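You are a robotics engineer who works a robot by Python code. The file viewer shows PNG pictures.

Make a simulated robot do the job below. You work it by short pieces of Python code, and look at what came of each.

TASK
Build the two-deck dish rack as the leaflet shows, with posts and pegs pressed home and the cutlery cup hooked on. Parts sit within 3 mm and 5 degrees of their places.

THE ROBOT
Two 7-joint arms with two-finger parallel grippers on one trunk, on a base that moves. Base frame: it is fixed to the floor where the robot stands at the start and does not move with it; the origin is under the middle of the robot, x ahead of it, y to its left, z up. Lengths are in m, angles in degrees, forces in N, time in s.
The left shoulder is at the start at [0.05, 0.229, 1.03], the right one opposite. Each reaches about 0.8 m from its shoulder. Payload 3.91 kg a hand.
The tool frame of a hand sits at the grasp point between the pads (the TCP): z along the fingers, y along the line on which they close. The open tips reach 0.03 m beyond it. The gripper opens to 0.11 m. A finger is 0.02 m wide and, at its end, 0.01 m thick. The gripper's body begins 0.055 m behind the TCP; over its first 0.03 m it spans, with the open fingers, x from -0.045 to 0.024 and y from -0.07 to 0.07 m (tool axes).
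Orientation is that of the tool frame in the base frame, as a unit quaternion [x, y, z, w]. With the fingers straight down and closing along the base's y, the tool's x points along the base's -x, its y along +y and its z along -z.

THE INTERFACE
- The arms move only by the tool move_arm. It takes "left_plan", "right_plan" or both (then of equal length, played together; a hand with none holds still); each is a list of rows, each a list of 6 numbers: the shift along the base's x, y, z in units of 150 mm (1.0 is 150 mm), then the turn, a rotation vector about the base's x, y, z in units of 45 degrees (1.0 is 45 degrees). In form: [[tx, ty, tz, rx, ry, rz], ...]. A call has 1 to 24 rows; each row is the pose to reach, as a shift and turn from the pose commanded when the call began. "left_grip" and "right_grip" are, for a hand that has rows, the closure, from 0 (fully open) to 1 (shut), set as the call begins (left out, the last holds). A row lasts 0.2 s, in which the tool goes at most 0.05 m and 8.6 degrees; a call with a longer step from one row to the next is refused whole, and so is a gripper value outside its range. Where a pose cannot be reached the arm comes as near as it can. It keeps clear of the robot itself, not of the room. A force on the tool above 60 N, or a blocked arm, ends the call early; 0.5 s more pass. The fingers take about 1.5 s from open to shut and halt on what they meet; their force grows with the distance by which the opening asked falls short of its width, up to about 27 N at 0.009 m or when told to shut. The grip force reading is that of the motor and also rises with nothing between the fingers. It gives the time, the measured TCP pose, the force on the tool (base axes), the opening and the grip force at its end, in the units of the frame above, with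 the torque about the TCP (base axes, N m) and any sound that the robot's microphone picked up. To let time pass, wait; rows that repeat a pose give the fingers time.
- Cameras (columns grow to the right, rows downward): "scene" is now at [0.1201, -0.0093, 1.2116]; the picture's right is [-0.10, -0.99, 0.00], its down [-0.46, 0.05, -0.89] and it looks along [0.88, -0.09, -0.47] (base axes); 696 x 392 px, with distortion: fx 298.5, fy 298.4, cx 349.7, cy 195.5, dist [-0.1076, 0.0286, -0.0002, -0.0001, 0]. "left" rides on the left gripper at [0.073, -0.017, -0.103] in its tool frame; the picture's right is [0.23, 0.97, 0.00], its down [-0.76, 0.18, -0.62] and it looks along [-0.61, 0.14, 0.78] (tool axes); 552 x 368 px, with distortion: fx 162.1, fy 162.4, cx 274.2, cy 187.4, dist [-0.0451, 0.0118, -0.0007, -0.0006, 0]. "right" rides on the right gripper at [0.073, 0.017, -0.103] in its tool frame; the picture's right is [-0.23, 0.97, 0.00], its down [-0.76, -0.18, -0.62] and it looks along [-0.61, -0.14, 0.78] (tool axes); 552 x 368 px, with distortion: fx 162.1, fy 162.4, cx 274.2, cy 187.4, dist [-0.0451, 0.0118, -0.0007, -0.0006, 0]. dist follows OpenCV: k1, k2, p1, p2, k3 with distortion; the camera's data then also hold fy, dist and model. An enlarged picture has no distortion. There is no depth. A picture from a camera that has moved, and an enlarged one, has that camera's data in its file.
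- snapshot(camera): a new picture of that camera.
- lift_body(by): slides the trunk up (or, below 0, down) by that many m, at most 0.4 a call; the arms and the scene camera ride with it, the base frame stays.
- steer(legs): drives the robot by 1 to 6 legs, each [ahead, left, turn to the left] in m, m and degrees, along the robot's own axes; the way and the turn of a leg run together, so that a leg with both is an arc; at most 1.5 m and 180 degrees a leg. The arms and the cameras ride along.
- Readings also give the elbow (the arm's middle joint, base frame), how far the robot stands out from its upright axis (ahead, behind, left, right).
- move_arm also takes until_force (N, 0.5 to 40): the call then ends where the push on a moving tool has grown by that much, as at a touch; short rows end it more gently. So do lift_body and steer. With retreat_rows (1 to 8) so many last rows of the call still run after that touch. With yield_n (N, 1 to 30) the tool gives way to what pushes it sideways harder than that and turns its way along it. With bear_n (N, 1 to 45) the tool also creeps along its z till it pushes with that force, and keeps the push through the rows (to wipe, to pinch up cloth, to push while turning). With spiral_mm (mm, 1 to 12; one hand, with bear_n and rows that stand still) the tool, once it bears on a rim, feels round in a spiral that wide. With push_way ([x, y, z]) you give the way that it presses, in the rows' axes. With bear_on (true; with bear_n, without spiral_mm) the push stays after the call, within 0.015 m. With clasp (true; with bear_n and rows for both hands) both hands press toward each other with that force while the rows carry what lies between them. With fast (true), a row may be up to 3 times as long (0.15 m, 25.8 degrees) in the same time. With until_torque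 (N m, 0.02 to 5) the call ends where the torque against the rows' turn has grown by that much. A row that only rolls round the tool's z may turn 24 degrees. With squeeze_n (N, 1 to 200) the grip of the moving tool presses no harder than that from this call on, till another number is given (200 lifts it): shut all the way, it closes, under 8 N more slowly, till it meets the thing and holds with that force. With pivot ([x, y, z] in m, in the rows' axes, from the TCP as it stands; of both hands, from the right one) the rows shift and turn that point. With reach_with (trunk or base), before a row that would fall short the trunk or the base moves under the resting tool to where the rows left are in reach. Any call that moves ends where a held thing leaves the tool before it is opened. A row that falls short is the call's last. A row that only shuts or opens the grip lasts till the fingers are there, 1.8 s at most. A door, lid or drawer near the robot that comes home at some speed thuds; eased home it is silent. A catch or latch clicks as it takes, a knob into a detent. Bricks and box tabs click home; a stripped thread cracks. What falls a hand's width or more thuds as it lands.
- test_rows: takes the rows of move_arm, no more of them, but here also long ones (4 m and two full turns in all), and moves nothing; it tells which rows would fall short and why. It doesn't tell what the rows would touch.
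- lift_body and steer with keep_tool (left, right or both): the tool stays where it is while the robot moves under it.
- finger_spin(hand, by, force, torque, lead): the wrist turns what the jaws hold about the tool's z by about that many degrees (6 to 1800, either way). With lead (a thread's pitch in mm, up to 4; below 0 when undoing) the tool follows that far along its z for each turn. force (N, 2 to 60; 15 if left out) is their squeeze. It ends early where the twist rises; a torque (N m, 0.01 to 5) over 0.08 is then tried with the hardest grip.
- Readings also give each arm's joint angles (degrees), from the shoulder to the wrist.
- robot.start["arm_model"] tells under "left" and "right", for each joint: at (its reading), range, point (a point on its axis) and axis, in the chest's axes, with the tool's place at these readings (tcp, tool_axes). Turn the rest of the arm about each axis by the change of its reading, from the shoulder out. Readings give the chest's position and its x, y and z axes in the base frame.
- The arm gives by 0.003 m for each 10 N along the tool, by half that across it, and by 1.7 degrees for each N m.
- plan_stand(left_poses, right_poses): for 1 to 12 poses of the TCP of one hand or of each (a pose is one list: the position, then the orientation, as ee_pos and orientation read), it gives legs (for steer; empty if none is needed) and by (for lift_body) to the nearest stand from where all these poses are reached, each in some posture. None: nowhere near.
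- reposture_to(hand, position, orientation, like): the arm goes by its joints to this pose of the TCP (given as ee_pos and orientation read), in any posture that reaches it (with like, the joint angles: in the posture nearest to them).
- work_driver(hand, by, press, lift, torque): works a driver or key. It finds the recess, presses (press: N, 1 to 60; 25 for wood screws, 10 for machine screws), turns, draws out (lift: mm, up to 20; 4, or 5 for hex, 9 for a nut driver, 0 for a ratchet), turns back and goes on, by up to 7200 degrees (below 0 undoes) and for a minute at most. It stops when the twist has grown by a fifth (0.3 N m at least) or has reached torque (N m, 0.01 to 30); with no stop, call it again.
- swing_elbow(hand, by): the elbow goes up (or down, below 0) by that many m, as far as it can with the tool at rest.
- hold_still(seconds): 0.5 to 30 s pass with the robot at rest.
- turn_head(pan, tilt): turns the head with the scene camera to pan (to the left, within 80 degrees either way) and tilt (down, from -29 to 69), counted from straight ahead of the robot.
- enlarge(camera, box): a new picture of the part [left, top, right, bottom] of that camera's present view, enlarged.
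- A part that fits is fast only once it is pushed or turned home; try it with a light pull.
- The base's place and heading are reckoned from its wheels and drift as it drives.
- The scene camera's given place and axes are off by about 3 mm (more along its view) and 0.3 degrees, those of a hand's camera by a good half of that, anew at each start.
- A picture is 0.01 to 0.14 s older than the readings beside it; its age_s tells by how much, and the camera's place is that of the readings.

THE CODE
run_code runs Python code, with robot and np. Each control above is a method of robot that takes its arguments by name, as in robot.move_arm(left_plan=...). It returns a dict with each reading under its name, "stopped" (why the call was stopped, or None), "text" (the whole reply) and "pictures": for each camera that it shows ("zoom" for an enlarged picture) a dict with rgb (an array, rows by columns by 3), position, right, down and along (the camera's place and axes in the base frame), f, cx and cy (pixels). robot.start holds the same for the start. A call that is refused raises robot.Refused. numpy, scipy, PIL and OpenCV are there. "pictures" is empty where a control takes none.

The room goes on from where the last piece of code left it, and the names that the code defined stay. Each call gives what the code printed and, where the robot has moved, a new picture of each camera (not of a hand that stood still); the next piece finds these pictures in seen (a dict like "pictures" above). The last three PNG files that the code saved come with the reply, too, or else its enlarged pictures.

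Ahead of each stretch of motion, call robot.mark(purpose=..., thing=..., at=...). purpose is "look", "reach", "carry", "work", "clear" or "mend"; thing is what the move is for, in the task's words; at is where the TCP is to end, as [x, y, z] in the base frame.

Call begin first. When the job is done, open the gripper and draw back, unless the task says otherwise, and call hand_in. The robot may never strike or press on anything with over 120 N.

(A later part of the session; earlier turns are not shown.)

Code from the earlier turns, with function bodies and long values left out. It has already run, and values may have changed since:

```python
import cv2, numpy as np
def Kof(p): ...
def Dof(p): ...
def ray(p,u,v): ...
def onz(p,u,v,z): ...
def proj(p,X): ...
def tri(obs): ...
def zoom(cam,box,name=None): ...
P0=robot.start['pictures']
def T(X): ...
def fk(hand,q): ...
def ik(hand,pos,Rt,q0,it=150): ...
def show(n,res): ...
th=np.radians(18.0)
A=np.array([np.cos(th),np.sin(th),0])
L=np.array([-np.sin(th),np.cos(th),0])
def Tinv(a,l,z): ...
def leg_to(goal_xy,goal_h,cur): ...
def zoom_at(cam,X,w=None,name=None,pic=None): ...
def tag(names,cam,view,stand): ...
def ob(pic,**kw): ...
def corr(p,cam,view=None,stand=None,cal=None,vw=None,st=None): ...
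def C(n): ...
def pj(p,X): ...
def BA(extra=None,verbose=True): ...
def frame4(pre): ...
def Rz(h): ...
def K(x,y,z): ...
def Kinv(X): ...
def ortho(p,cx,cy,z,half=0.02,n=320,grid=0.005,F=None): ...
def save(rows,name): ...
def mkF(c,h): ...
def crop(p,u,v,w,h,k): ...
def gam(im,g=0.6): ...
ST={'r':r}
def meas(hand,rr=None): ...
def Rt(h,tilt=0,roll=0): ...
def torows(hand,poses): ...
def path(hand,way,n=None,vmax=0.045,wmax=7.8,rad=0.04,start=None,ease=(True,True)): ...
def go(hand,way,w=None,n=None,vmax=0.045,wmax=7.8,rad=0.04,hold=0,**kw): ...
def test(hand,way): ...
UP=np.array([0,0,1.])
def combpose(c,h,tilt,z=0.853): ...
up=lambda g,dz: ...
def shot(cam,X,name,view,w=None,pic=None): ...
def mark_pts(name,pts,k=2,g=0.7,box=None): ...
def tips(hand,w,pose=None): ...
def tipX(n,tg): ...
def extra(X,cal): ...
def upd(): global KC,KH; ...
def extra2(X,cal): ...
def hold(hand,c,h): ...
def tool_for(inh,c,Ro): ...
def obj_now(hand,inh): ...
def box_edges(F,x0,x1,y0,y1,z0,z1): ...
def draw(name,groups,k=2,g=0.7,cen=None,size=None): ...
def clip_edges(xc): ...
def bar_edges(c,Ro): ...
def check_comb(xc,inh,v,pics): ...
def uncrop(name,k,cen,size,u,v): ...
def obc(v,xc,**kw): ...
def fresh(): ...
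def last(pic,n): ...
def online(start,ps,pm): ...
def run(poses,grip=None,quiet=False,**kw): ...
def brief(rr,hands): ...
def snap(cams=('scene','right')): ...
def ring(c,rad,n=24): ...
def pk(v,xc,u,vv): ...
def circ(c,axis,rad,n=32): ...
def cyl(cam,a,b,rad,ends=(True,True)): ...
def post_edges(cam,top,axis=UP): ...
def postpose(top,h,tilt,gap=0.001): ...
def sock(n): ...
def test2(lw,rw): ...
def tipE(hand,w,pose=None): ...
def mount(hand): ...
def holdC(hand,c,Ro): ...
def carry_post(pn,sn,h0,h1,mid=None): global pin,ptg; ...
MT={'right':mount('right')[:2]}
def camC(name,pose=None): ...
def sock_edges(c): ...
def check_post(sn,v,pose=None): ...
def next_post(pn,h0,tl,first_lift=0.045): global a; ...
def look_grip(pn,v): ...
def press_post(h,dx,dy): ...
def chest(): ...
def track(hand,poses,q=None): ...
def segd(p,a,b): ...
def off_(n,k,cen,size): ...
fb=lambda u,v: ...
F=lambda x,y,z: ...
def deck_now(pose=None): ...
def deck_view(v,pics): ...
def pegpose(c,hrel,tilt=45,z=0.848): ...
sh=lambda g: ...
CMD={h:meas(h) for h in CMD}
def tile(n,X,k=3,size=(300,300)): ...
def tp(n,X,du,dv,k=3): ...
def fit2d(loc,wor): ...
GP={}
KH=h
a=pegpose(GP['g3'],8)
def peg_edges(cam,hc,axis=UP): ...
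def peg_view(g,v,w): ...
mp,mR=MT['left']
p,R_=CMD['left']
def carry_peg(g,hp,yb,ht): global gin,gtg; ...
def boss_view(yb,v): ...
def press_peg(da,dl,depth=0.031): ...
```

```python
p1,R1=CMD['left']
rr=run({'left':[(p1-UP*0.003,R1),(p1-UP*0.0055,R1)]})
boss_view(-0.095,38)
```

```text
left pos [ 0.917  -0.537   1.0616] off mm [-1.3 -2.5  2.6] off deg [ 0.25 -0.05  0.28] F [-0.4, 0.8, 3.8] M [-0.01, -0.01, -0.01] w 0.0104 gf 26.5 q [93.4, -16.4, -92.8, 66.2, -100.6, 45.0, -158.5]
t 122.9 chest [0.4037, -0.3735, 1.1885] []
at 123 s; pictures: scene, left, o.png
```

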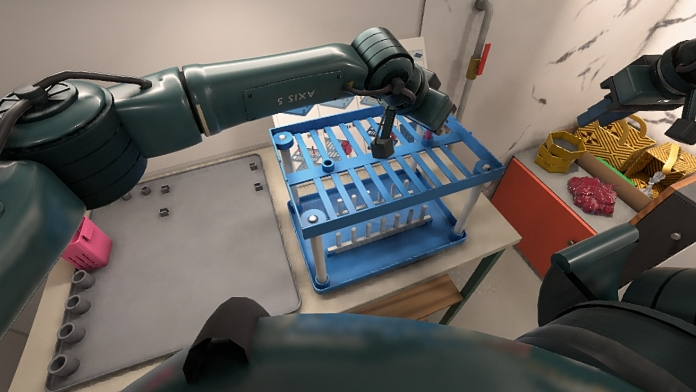

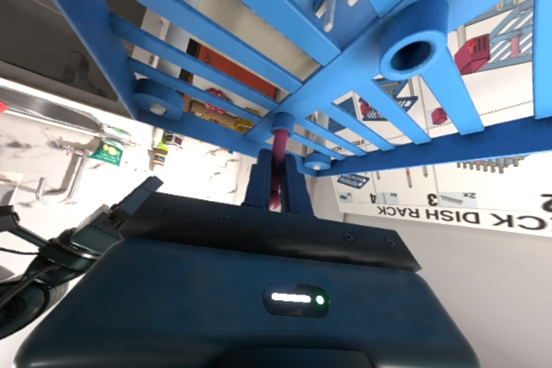

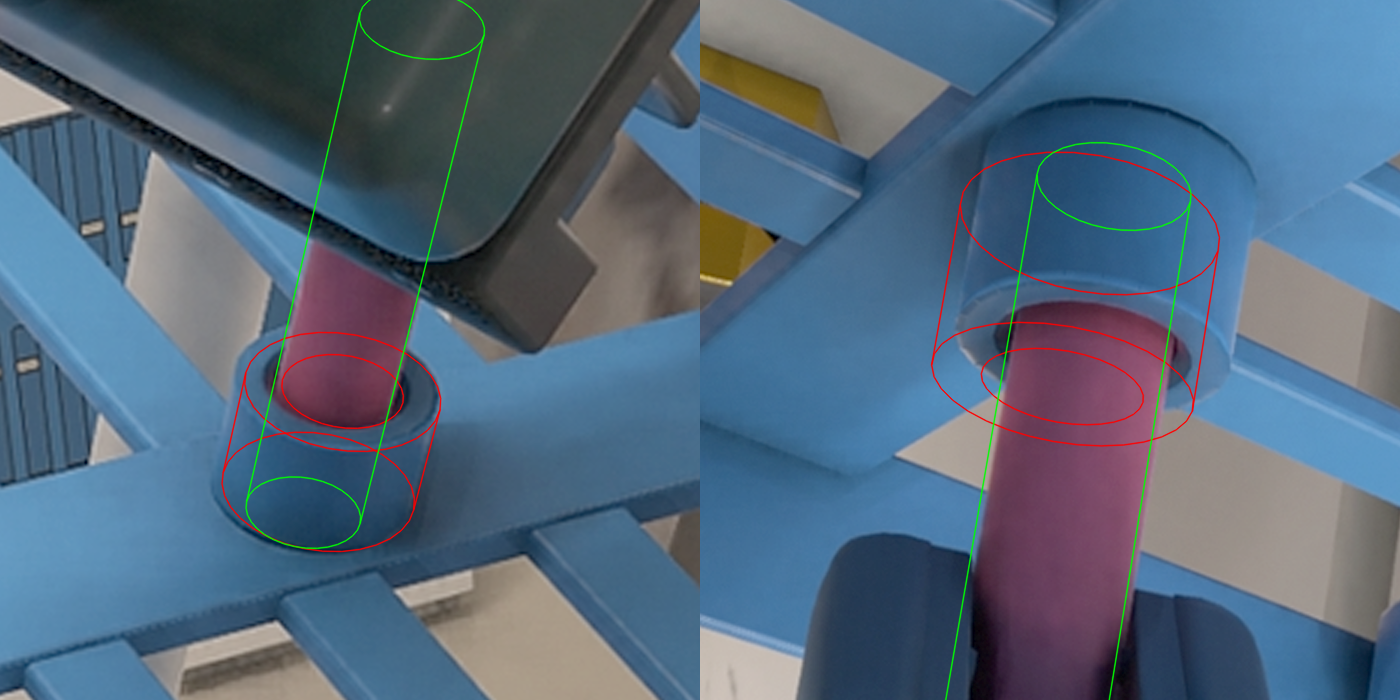

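```python
def next_peg(g,hp):
    global a
    p0,R0=CMD['left']
    robot.mark(purpose='clear',thing='peg',at=list(p0-0.06*R0[:,2]+UP*0.02))
    run({'left':[(p0+UP*0.002,R0)]},{'left':0.03},quiet=True)
    a=pegpose(GP[g],hp)
    robot.mark(purpose='reach',thing='next peg',at=list(a[0]))
    h0=np.degrees(np.arctan2(R0[1,2],R0[0,2])-th)
    way=[(p0-0.06*R0[:,2]+UP*0.015,R0),(Tinv(0.25,-0.38,1.11),Rt(th+np.radians((hp+h0)/2),45)),(a[0]-0.06*a[1][:,2]+UP*0.05,a[1]),(a[0]-0.025*a[1][:,2]+UP*0.008,a[1]),a]
    rr=go('left',way,rad=[0.03,0.12,0.04,0.012])
    if rr['stopped'] or np.linalg.norm(meas('left')[0]-a[0])>0.006 or np.linalg.norm(rr['left_force'])>4: print('CHECK');return rr
    return run({'left':[CMD['left']]},{'left':0.0})
rr=next_peg('g2',16)
peg_view('g2',39,0.012)
```

```text
left pos [1.0124 0.155  0.8594] off mm [ 0.4 -0.3 -1.3] off deg [-0.09  0.15 -0.18] F [0.2, 0.1, -0.2] M [0.02, 0.01, 0.0] w 0.0294 gf 0.0 q [73.6, 25.4, -99.8, 37.5, -125.5, 34.2, -122.6]
t 128.2 chest [0.4032, -0.3745, 1.1911] []
left pos [1.0126 0.1545 0.8596] off mm [ 0.6 -0.8 -1.1] off deg [-0.08  0.1  -0.15] F [0.5, -0.1, -0.2] M [-0.03, -0.02, -0.01] w 0.0107 gf 26.7 q [73.6, 25.4, -99.8, 37.6, -125.6, 34.2, -122.5]
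t 129.0 chest [0.4031, -0.3745, 1.1911] ['left_mean force: [0.23, -0.19, 0.03]', 'right_mean force: [-0.11, -0.21, -0.04]']
at 129 s; pictures: scene, left, o.png
```

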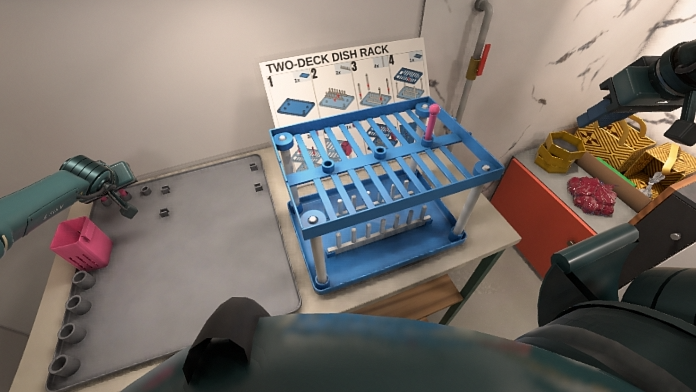

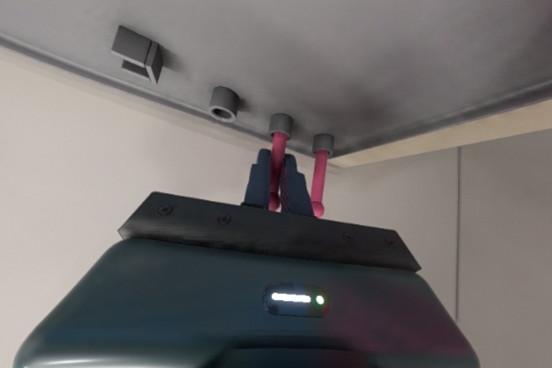

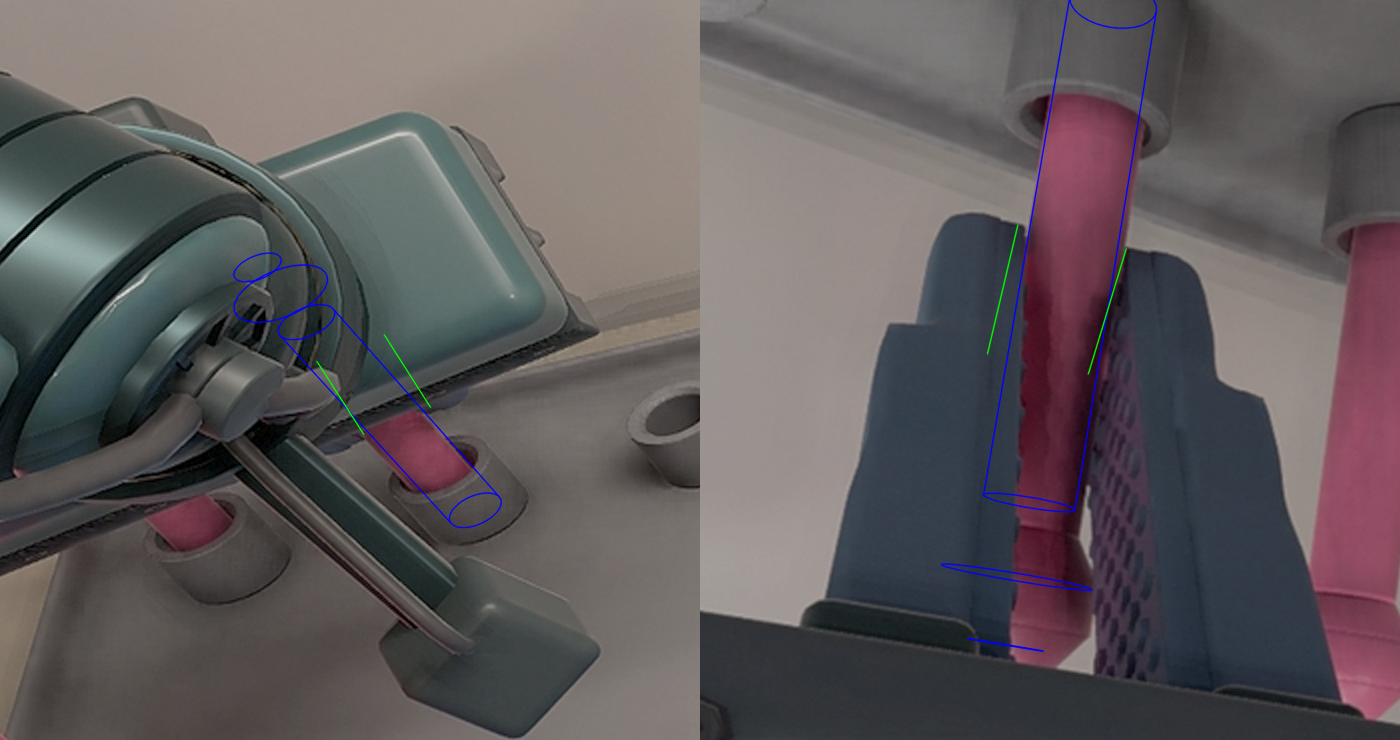

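```python
rr=carry_peg('g2',16,0.0,-58)
boss_view(0.0,40)
```

```text
left pos [ 0.887  -0.4489  1.0805] off mm [-0.7 -2.9  0.1] off deg [-0.19  0.07  0.19] F [0.3, -0.8, -0.2] M [-0.03, 0.0, 0.01] w 0.0107 gf 26.9 q [98.0, -0.3, -93.4, 91.5, -113.6, 51.8, -132.1]
t 133.2 chest [0.4031, -0.3753, 1.1894] []
at 133 s; pictures: scene, left, o.png
```

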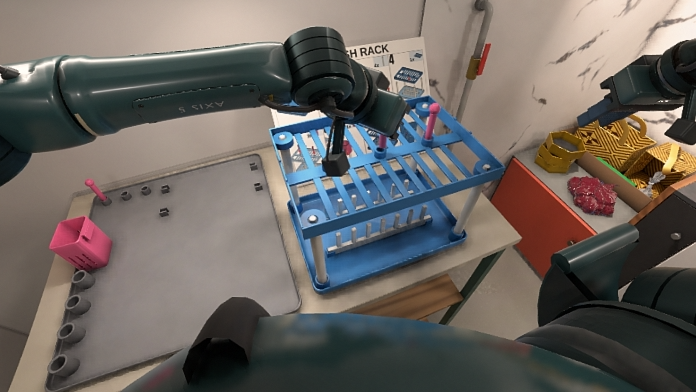

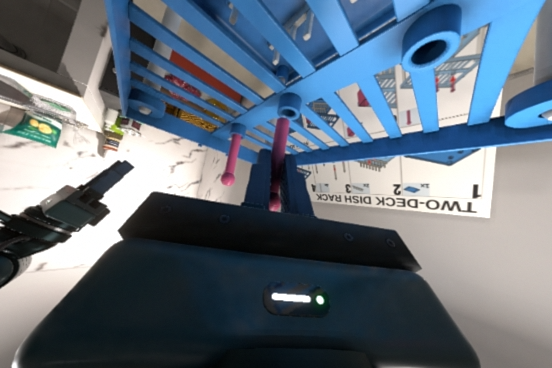

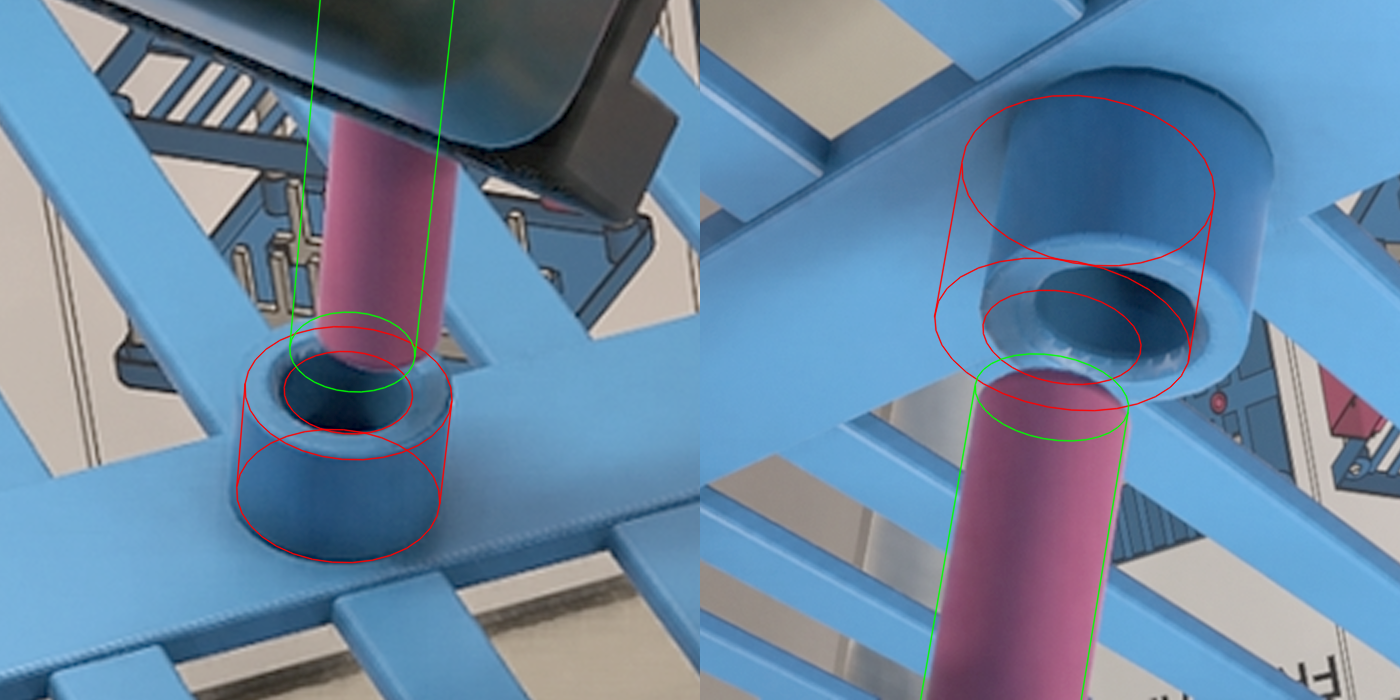

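```python
def solve_off(v,X,es,eh):
    """es, eh: peg minus boss, to the picture's right, in px of the drawn views"""
    M=[];b=[]
    for n,k,e in ((f's{v}',3,es),(f'l{v}',2,eh)):
        p=C(n);u0=pj(p,X)[0];vert=pj(p,X+UP*0.001)[0]-u0;vert/=np.linalg.norm(vert);lat=np.array([-vert[1],vert[0]]);lat*=np.sign(lat[0])
        M.append([(pj(p,X+d*0.001)[0]-u0)@lat*k for d in (A,L)]);b.append(e)
    print(np.array(M));return np.linalg.solve(M,b)
e=solve_off(40,K(0,0,1.0177),29.5,-48);print(e)
print(solve_off(36,K(0,-0.095,1.0177),10,-17.7))
```

```text
[[-5.1472 -9.0091]
 [ 9.9254  8.2014]]
[-4.0355 -0.9688]
[[-6.3926 -7.5276]
 [11.3838  5.9273]]
[-1.5474 -0.0144]
at 133 s; pictures: none, as the robot has not moved
```

```python
def press_peg(da,dl,seat=0.0205):
    p1,R1=CMD['left'];d=da*A+dl*L
    robot.mark(purpose='work',thing='peg',at=list(p1+d-UP*seat))
    zs=[0.0005,0.004,0.009,0.014,0.019,0.024,seat+0.008,seat+0.008]
    rr=run({'left':[(p1+d-UP*z,R1) for z in zs]},until_force=22)
    print('down',(CMD['left'][0]-p1)*1000,(meas('left')[0]-p1)*1000);return rr
rr=press_peg(0.0038,0.0012)
boss_view(0.0,41)
```

```text
left pos [ 0.8904 -0.4458  1.0594] off mm [-0.6 -2.1  7.5] off deg [-0.53 -0.68 -0.01] F [-1.6, -0.5, 14.6] M [-0.12, -0.09, -0.03] w 0.0107 gf 27.5 q [95.6, 0.1, -95.4, 91.6, -117.3, 49.5, -131.1]
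t 135.0 chest [0.4019, -0.3748, 1.1892] ['heard: snap']
down [  3.2432   2.3155 -28.5   ] [  2.6812   0.1962 -21.0279]
at 135 s; pictures: scene, left, o.png
```

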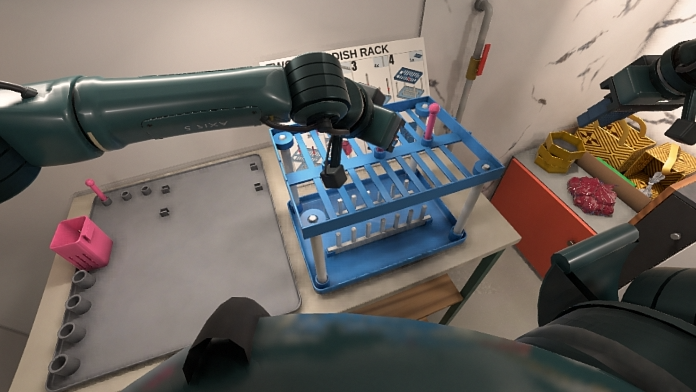

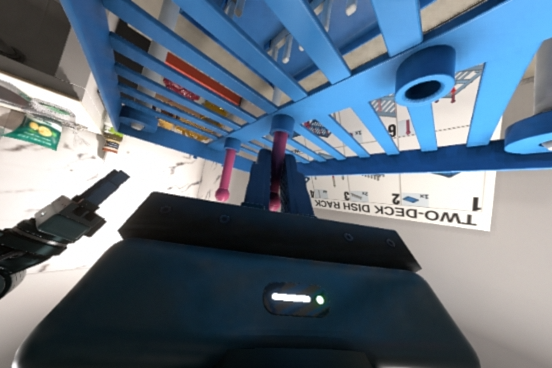

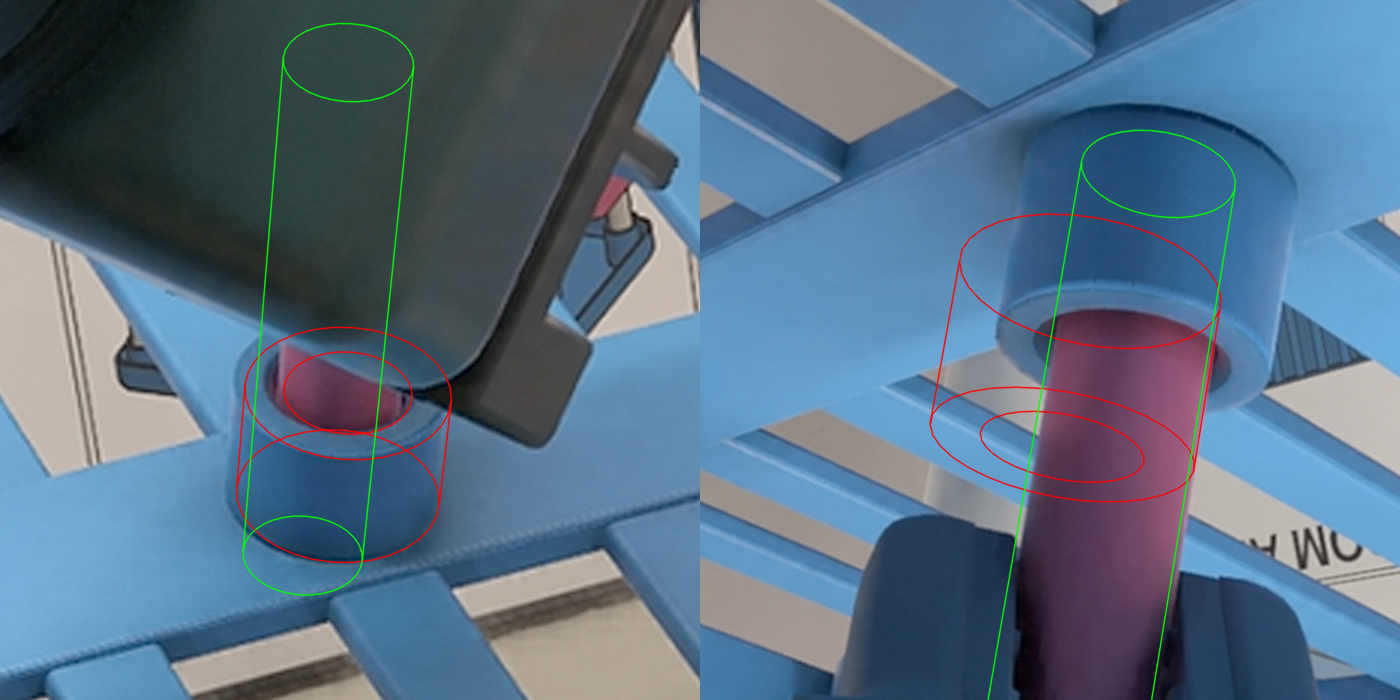

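```python
p1,R1=CMD['left'];run({'left':[(p1+UP*0.005,R1)]},quiet=True)
rr=next_peg('g1',27)
if 0.009<rr['left_gripper_width']<0.013:
    rr=carry_peg('g1',27,0.095,-45)
    boss_view(0.095,42)
```

```text
left pos [0.9999 0.2    0.8588] off mm [ 1.  -1.3 -1.9] off deg [-0.17  0.13  0.13] F [0.3, -1.2, -0.7] M [0.03, -0.01, 0.0] w 0.03 gf 0.0 q [72.7, 20.6, -99.4, 23.5, -122.2, 35.7, -121.8]
t 140.7 chest [0.4032, -0.3754, 1.1897] []
left pos [0.9999 0.2001 0.8588] off mm [ 1.  -1.2 -1.9] off deg [-0.17  0.13  0.13] F [-0.2, -0.1, 0.9] M [-0.01, 0.0, 0.02] w 0.0109 gf 26.8 q [72.7, 20.6, -99.4, 23.6, -122.2, 35.7, -121.7]
t 141.4 chest [0.4031, -0.3753, 1.1896] ['left_mean force: [0.01, -0.24, 0.1]', 'right_mean force: [0.06, -0.1, -0.17]']
left pos [ 0.8605 -0.3602  1.0825] off mm [ 1.8 -2.8  2.1] off deg [-0.07  0.32  0.16] F [-0.1, 0.6, -0.2] M [0.01, 0.03, 0.01] w 0.0109 gf 27.4 q [100.3, 13.1, -94.5, 109.0, -121.2, 60.5, -114.6]
t 145.5 chest [0.404, -0.3741, 1.1884] []
at 145 s; pictures: scene, left, o.png
```

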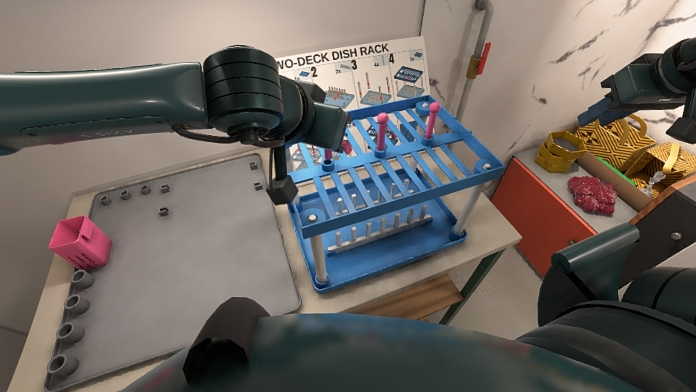

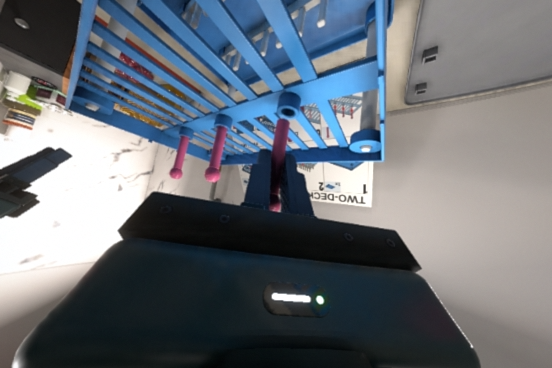

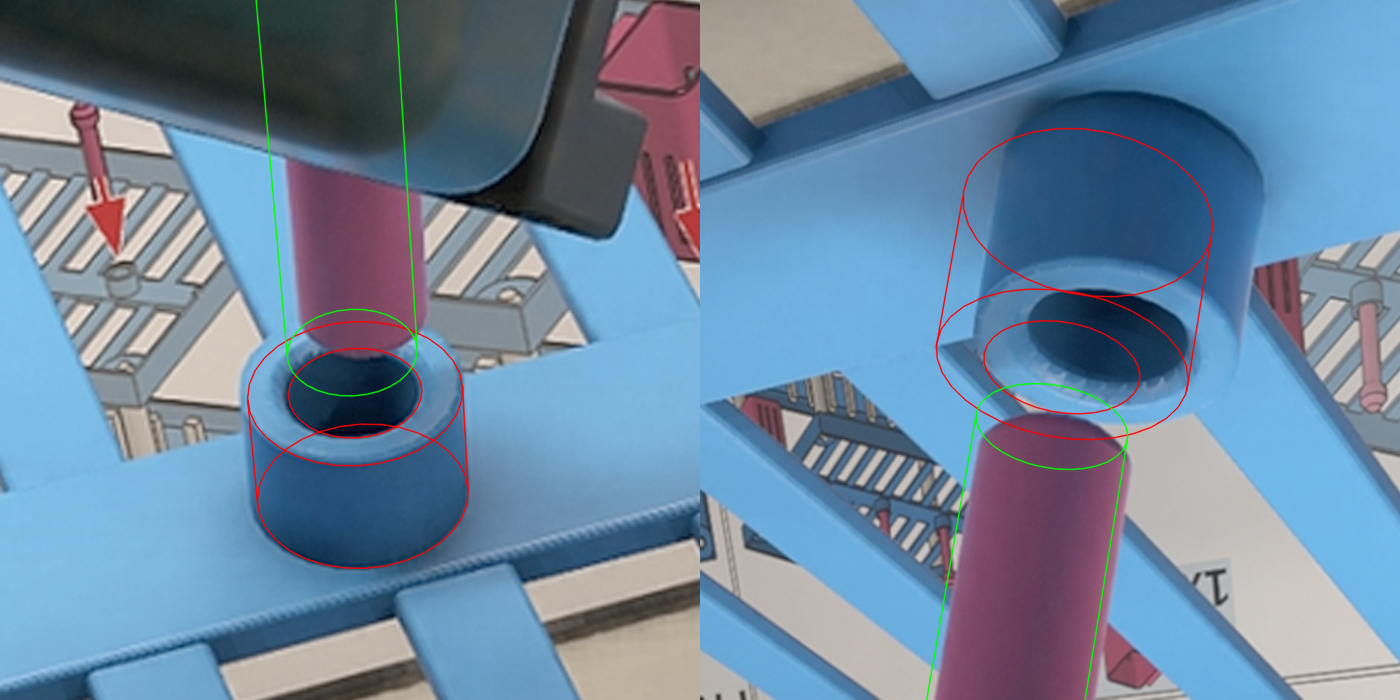

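```python
e=solve_off(42,K(0,0.095,1.0177),19,-37);print(e)
assert np.linalg.norm(e)<5
rr=press_peg(-e[0]/1000,-e[1]/1000,seat=0.0222)
boss_view(0.095,43)
```

```text
[[ -3.064  -10.3246]
 [  7.7343  10.1017]]
[-3.8869 -0.6867]
left pos [ 0.8618 -0.3582  1.0581] off mm [-0.4 -2.6  7.9] off deg [-0.31 -0.67  0.15] F [-0.2, 0.7, 14.9] M [-0.08, -0.12, 0.06] w 0.0109 gf 27.1 q [97.3, 13.4, -96.7, 109.3, -126.6, 58.8, -112.9]
t 147.3 chest [0.4016, -0.3747, 1.1874] ['heard: snap']
down [  3.4845   1.8543 -30.2   ] [  3.0503  -0.7702 -22.3279]
at 147 s; pictures: scene, left, o.png
```

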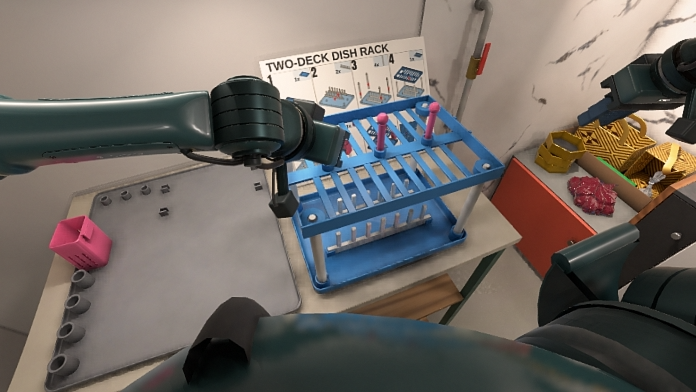

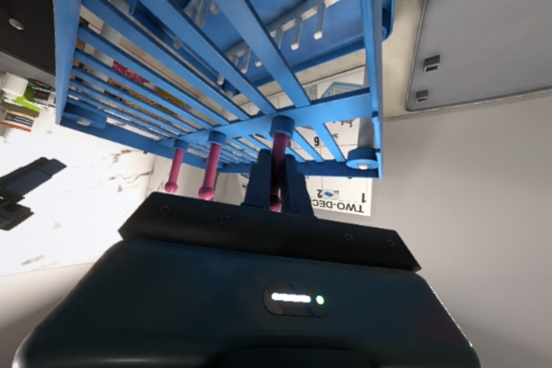

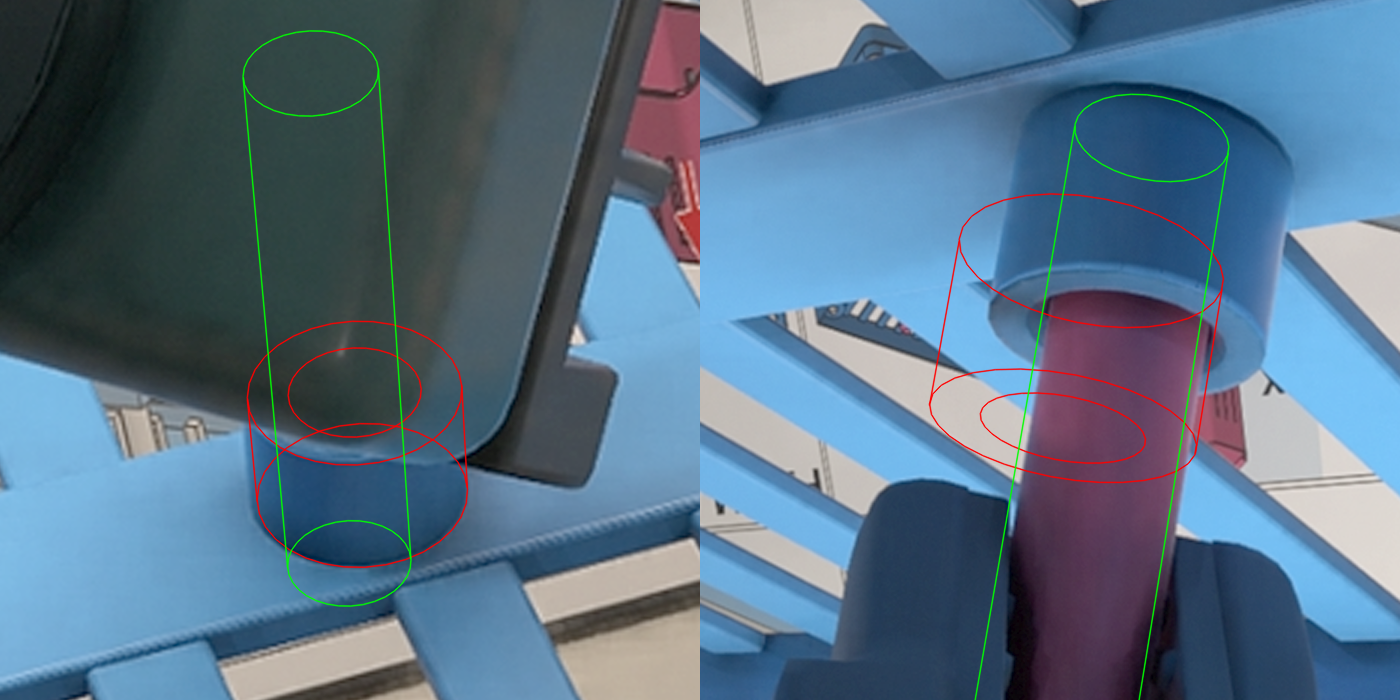

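```python
p1,R1=CMD['left'];run({'left':[(p1+UP*0.005,R1)]},quiet=True)
pics=snap(('scene',))
shot('scene',Tinv(0.30,-0.105,0.87),'y1','s44',pic=pics['scene']);shot('scene',K(0,-0.169,1.025),'y2','s44',pic=pics['scene'])
shot('right',K(0,-0.169,1.025),'y3','r44')
F=lambda x,y,z:Tinv(x,y,z)
save([[ortho(C(n),0.30,-0.11,0.8945,half=0.05,n=600,grid=0.01,F=F) for n in ('y1','u1','m1')],[ortho(C(n),0,-0.168,1.025,half=0.04,n=600,grid=0.01) for n in ('y2','wC','y3')]],'o.png')
```

```text
at 148 s; pictures: scene, o.png
```

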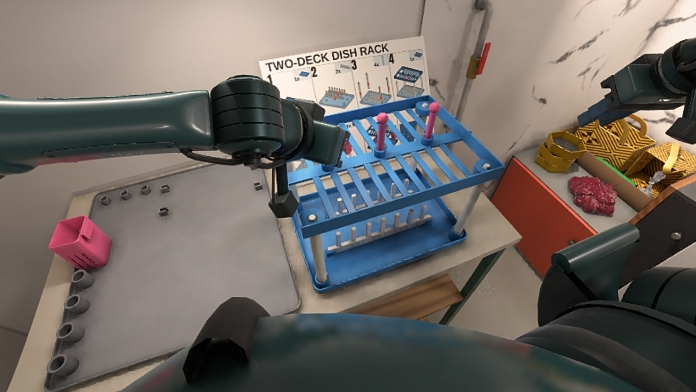

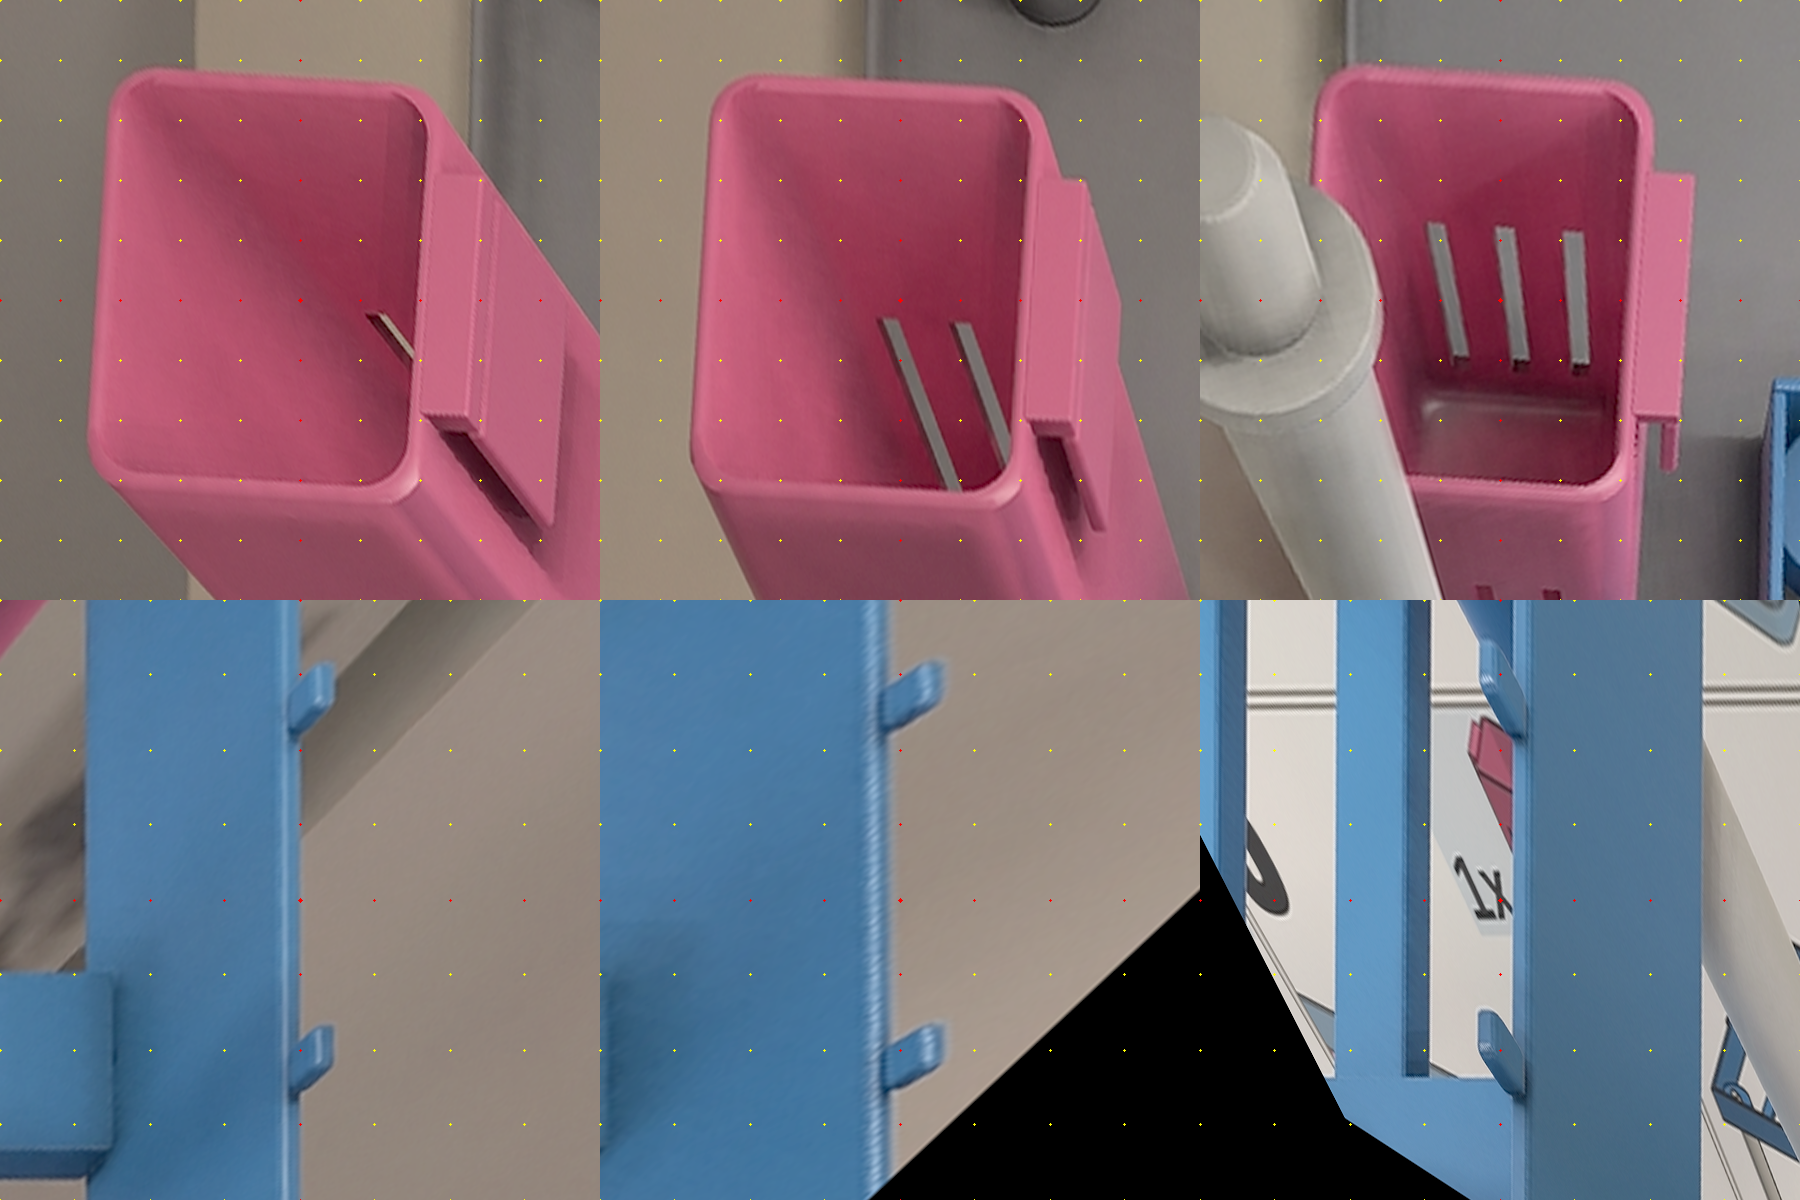

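```python
CUPC=Tinv(0.3025,-0.1043,0.8945);CUPH=th+np.radians(-3.45)
gc=(CUPC+UP*0.002,Rt(CUPH+np.pi/2,0))
p0,R0=CMD['left']
way1=[(p0-0.06*R0[:,2]+UP*0.02,R0),(Tinv(0.22,-0.30,1.10),Rt(th+np.radians(15),15)),up(gc,0.10),up(gc,0.05)]
def sim(ps,shift=np.zeros(3),q=None):
    tr=track('left',[(p-shift,R_) for p,R_ in ps],q);Q=np.array([t[0] for t in tr]);print(len(ps),'min',Q.min(0).round(),'max',Q.max(0).round(),'err',round(max(t[1] for t in tr),4),'elbow z min',round(min(t[2][3][2] for t in tr),3));return Q[-1]
ps1=path('left',way1,rad=[0.03,0.1,0.03]);q=sim(ps1+[gc])
HF=KH+1.5*np.pi
def turn_path(start,pts,h0,h1,rad,lead=0.0,vmax=0.04):
    ps=path('left',[(p,start[1]) for p in pts],rad=rad,vmax=vmax,start=start,n=int(np.ceil(abs(np.degrees(h1-h0))/8.0))+4)
    n=len(ps);w=np.ones(n);w[:2]=0;w[2]=0.5;w[-1]=0.5;s=np.cumsum(w)/w.sum()
    return [(p,Rt(h0+(h1-h0)*k,0)) for (p,_),k in zip(ps,s)]
ps2=turn_path(gc,[gc[0]+UP*0.09,Tinv(0.12,-0.36,1.15),Tinv(0.05,-0.60,1.15)],CUPH+np.pi/2,HF,[0.04,0.12]);q2=sim(ps2,q=q)
sh2=-0.315*L-0.002*A
fin=(K(0,-0.198,1.031),Rt(HF,0))
ps3=path('left',[(K(-0.02,-0.212,1.075),fin[1]),up(fin,0.022),fin],start=(ps2[-1][0]+sh2,ps2[-1][1]));sim(ps3,sh2,q2)
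t=robot.test_rows(left_plan=torows('left',way1+[gc]+ps2[3::3][:8]));print(t['text'])
S0=corr(P0['scene'],'scene')
print('red cabinet foot',T(onz(S0,513,249,0)),T(onz(S0,580,305,0)),'black',T(onz(S0,600,296,0)),'pillar',T(onz(S0,622,327,0)),'right hand',T(meas('right')[0]),T(np.array(ST['r']['right_elbow'])))
```

```text
23 min [  84.   15. -100.   55. -124.   60. -114.] max [107.  49. -91. 119. -85.  88. -79.] err 0.0003 elbow z min 1.159
27 min [  85.   -7. -107.   56.  -85.   76.  -80.] max [134.  50. -95. 105. -43.  95. 170.] err 0.0003 elbow z min 1.164
6 min [ 117.   -9. -120.   73.  -52.   69.  158.] max [ 133.   -7. -109.   84.  -44.   76.  169.] err 0.0003 elbow z min 1.317
left hand would fall short: row 8 (row 8: joint 7 at its end (1 is at the shoulder); short by 0.044 m and 188.0 degrees; another posture of the arm reaches the last pose; with reach_with the robot looks for a place from which the rows are in reach)
red cabinet foot [ 0.5065 -1.6456  0.    ] [-0.001  -1.5811  0.    ] black [-0.0148 -1.7512  0.    ] pillar [-0.1864 -1.6352  0.    ] right hand [ 0.024  -1.0518  1.0899] [-0.3386 -0.9951  1.1319]
at 148 s; pictures: scene
```

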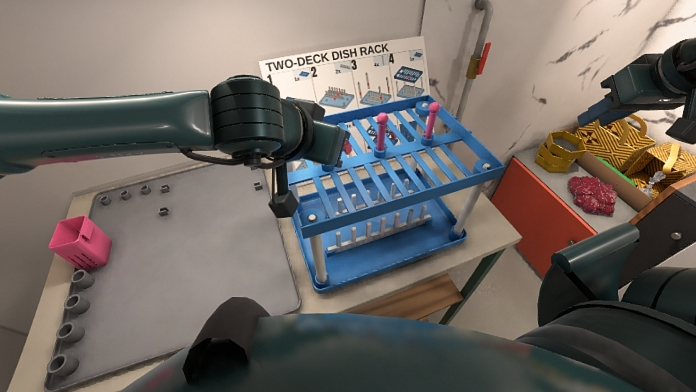

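```python
p0,R0=CMD['left']
robot.mark(purpose='clear',thing='peg',at=list(p0-0.06*R0[:,2]+UP*0.02))
run({'left':[(p0+UP*0.002,R0)]},{'left':0.03},quiet=True)
robot.mark(purpose='reach',thing='cutlery cup',at=list(gc[0]))
rr=go('left',way1[:3]+[up(gc,0.04)],w=0.09,rad=[0.03,0.1,0.03])
def cup_edges(c,Ro):
    """c: middle of the rim; hook on the -y side"""
    F=lambda x,y,z:c+Ro@np.array([x,y,z])
    return box_edges(F,-.035,.035,-.027,.027,0,0)+box_edges(F,-.02,.02,-.0345,-.027,-.0028,0)+box_edges(F,-.02,.02,-.0345,-.0318,-.0178,0)
def cup_view(v,c,Ro,extra=[],X=None,w=0.09,ks=2,kl=2,wl=170):
    pics=snap(('scene','left'));X=c if X is None else X
    shot('scene',X,f's{v}',f's{v}',pic=pics['scene']);shot('left',X,f'l{v}',f'l{v}',pic=pics['left'],w=wl);camC(f'l{v}')
    G=[((0,0,255),cup_edges(c,Ro)),((0,255,0),tipE('left',w,CMD['left']))]+extra
    save([[draw(f's{v}',G,ks,cen=X,size=(800,740)),draw(f'l{v}',G,kl,cen=X,size=(1000,740))]],'o.png')
cup_view(45,CUPC,Rz(CUPH))
```

```text
left pos [0.8524 0.158  0.9371] off mm [ 0.5 -1.3  0.6] off deg [0.   0.   0.08] F [0.0, 0.1, 0.7] M [0.02, 0.01, 0.06] w 0.0897 gf 0.0 q [88.1, 44.8, -99.7, 57.3, -85.0, 80.1, -79.1]
t 153.6 chest [0.404, -0.374, 1.1882] []
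at 154 s; pictures: scene, left, o.png
```

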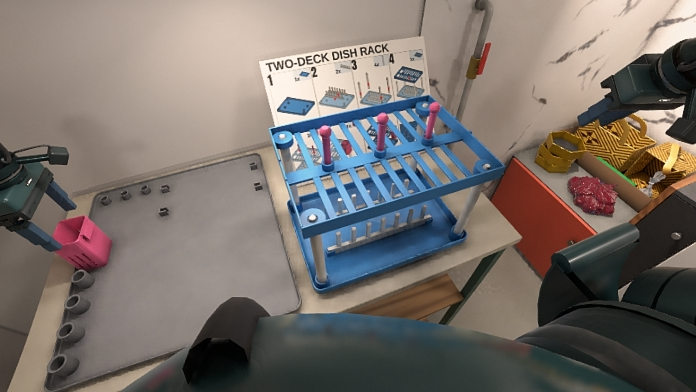

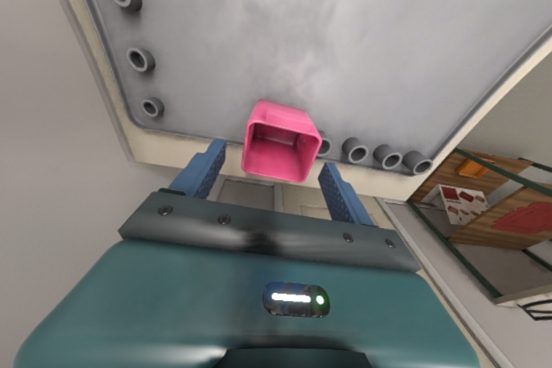

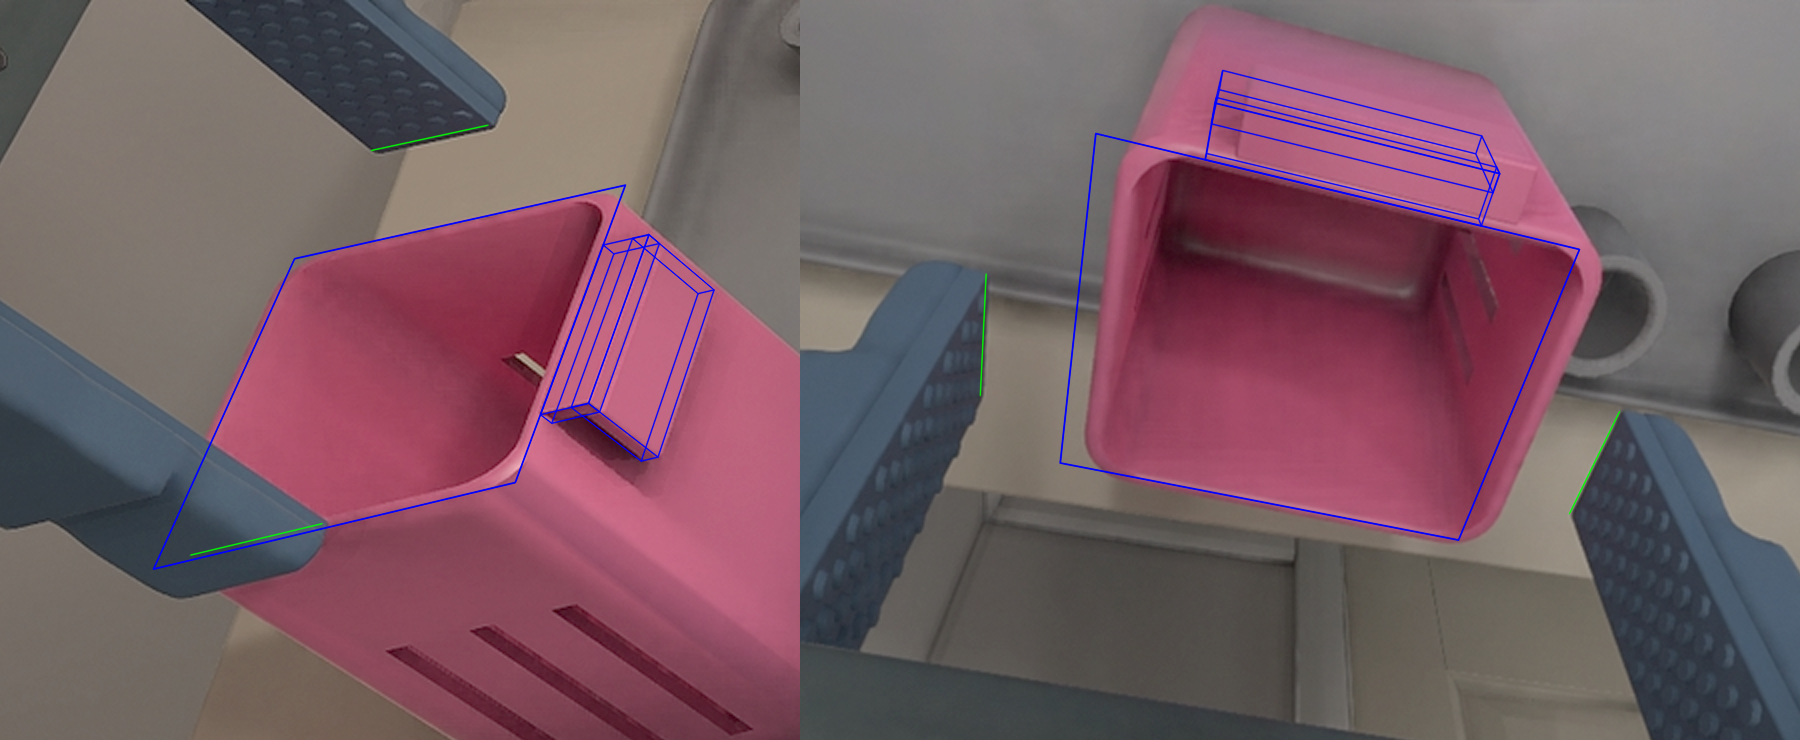

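```python
gc2=(gc[0]+0.004*gc[1][:,1]+UP*0.002,gc[1])
rr=go('left',[up(gc2,0.02),gc2],vmax=0.02,rad=0.01)
rr=run({'left':[CMD['left']]},{'left':0.0})
cin=holdC('left',CUPC,Rz(CUPH));cin[0][1]=0;print(cin)
def cup_now(): p,R_=CMD['left'];return p+R_@cin[0],R_@cin[1]
cup_view(46,*cup_now(),w=0.07,wl=200)
```

```text
left pos [0.8468 0.1555 0.8999] off mm [-1.3 -2.8  1.4] off deg [-0.    0.    0.08] F [-0.3, -0.7, -0.4] M [0.03, -0.02, 0.02] w 0.0897 gf 0.2 q [84.2, 44.6, -100.0, 57.0, -85.6, 76.0, -79.1]
t 154.9 chest [0.404, -0.374, 1.1882] []
left pos [0.8468 0.1556 0.9   ] off mm [-1.3 -2.7  1.5] off deg [-0.    0.    0.08] F [0.9, 0.3, 0.0] M [0.0, 0.0, -0.01] w 0.0693 gf 26.3 q [84.2, 44.6, -100.0, 57.1, -85.7, 75.9, -79.0]
t 156.0 chest [0.4039, -0.374, 1.1882] ['left_mean force: [0.0, 0.24, 0.05]', 'right_mean force: [-0.05, -0.17, 0.24]']
(array([-0.   ,  0.   ,  0.004]), array([[ 0., -1.,  0.],
       [-1.,  0.,  0.],
       [ 0.,  0., -1.]]))
at 156 s; pictures: scene, left, o.png
```

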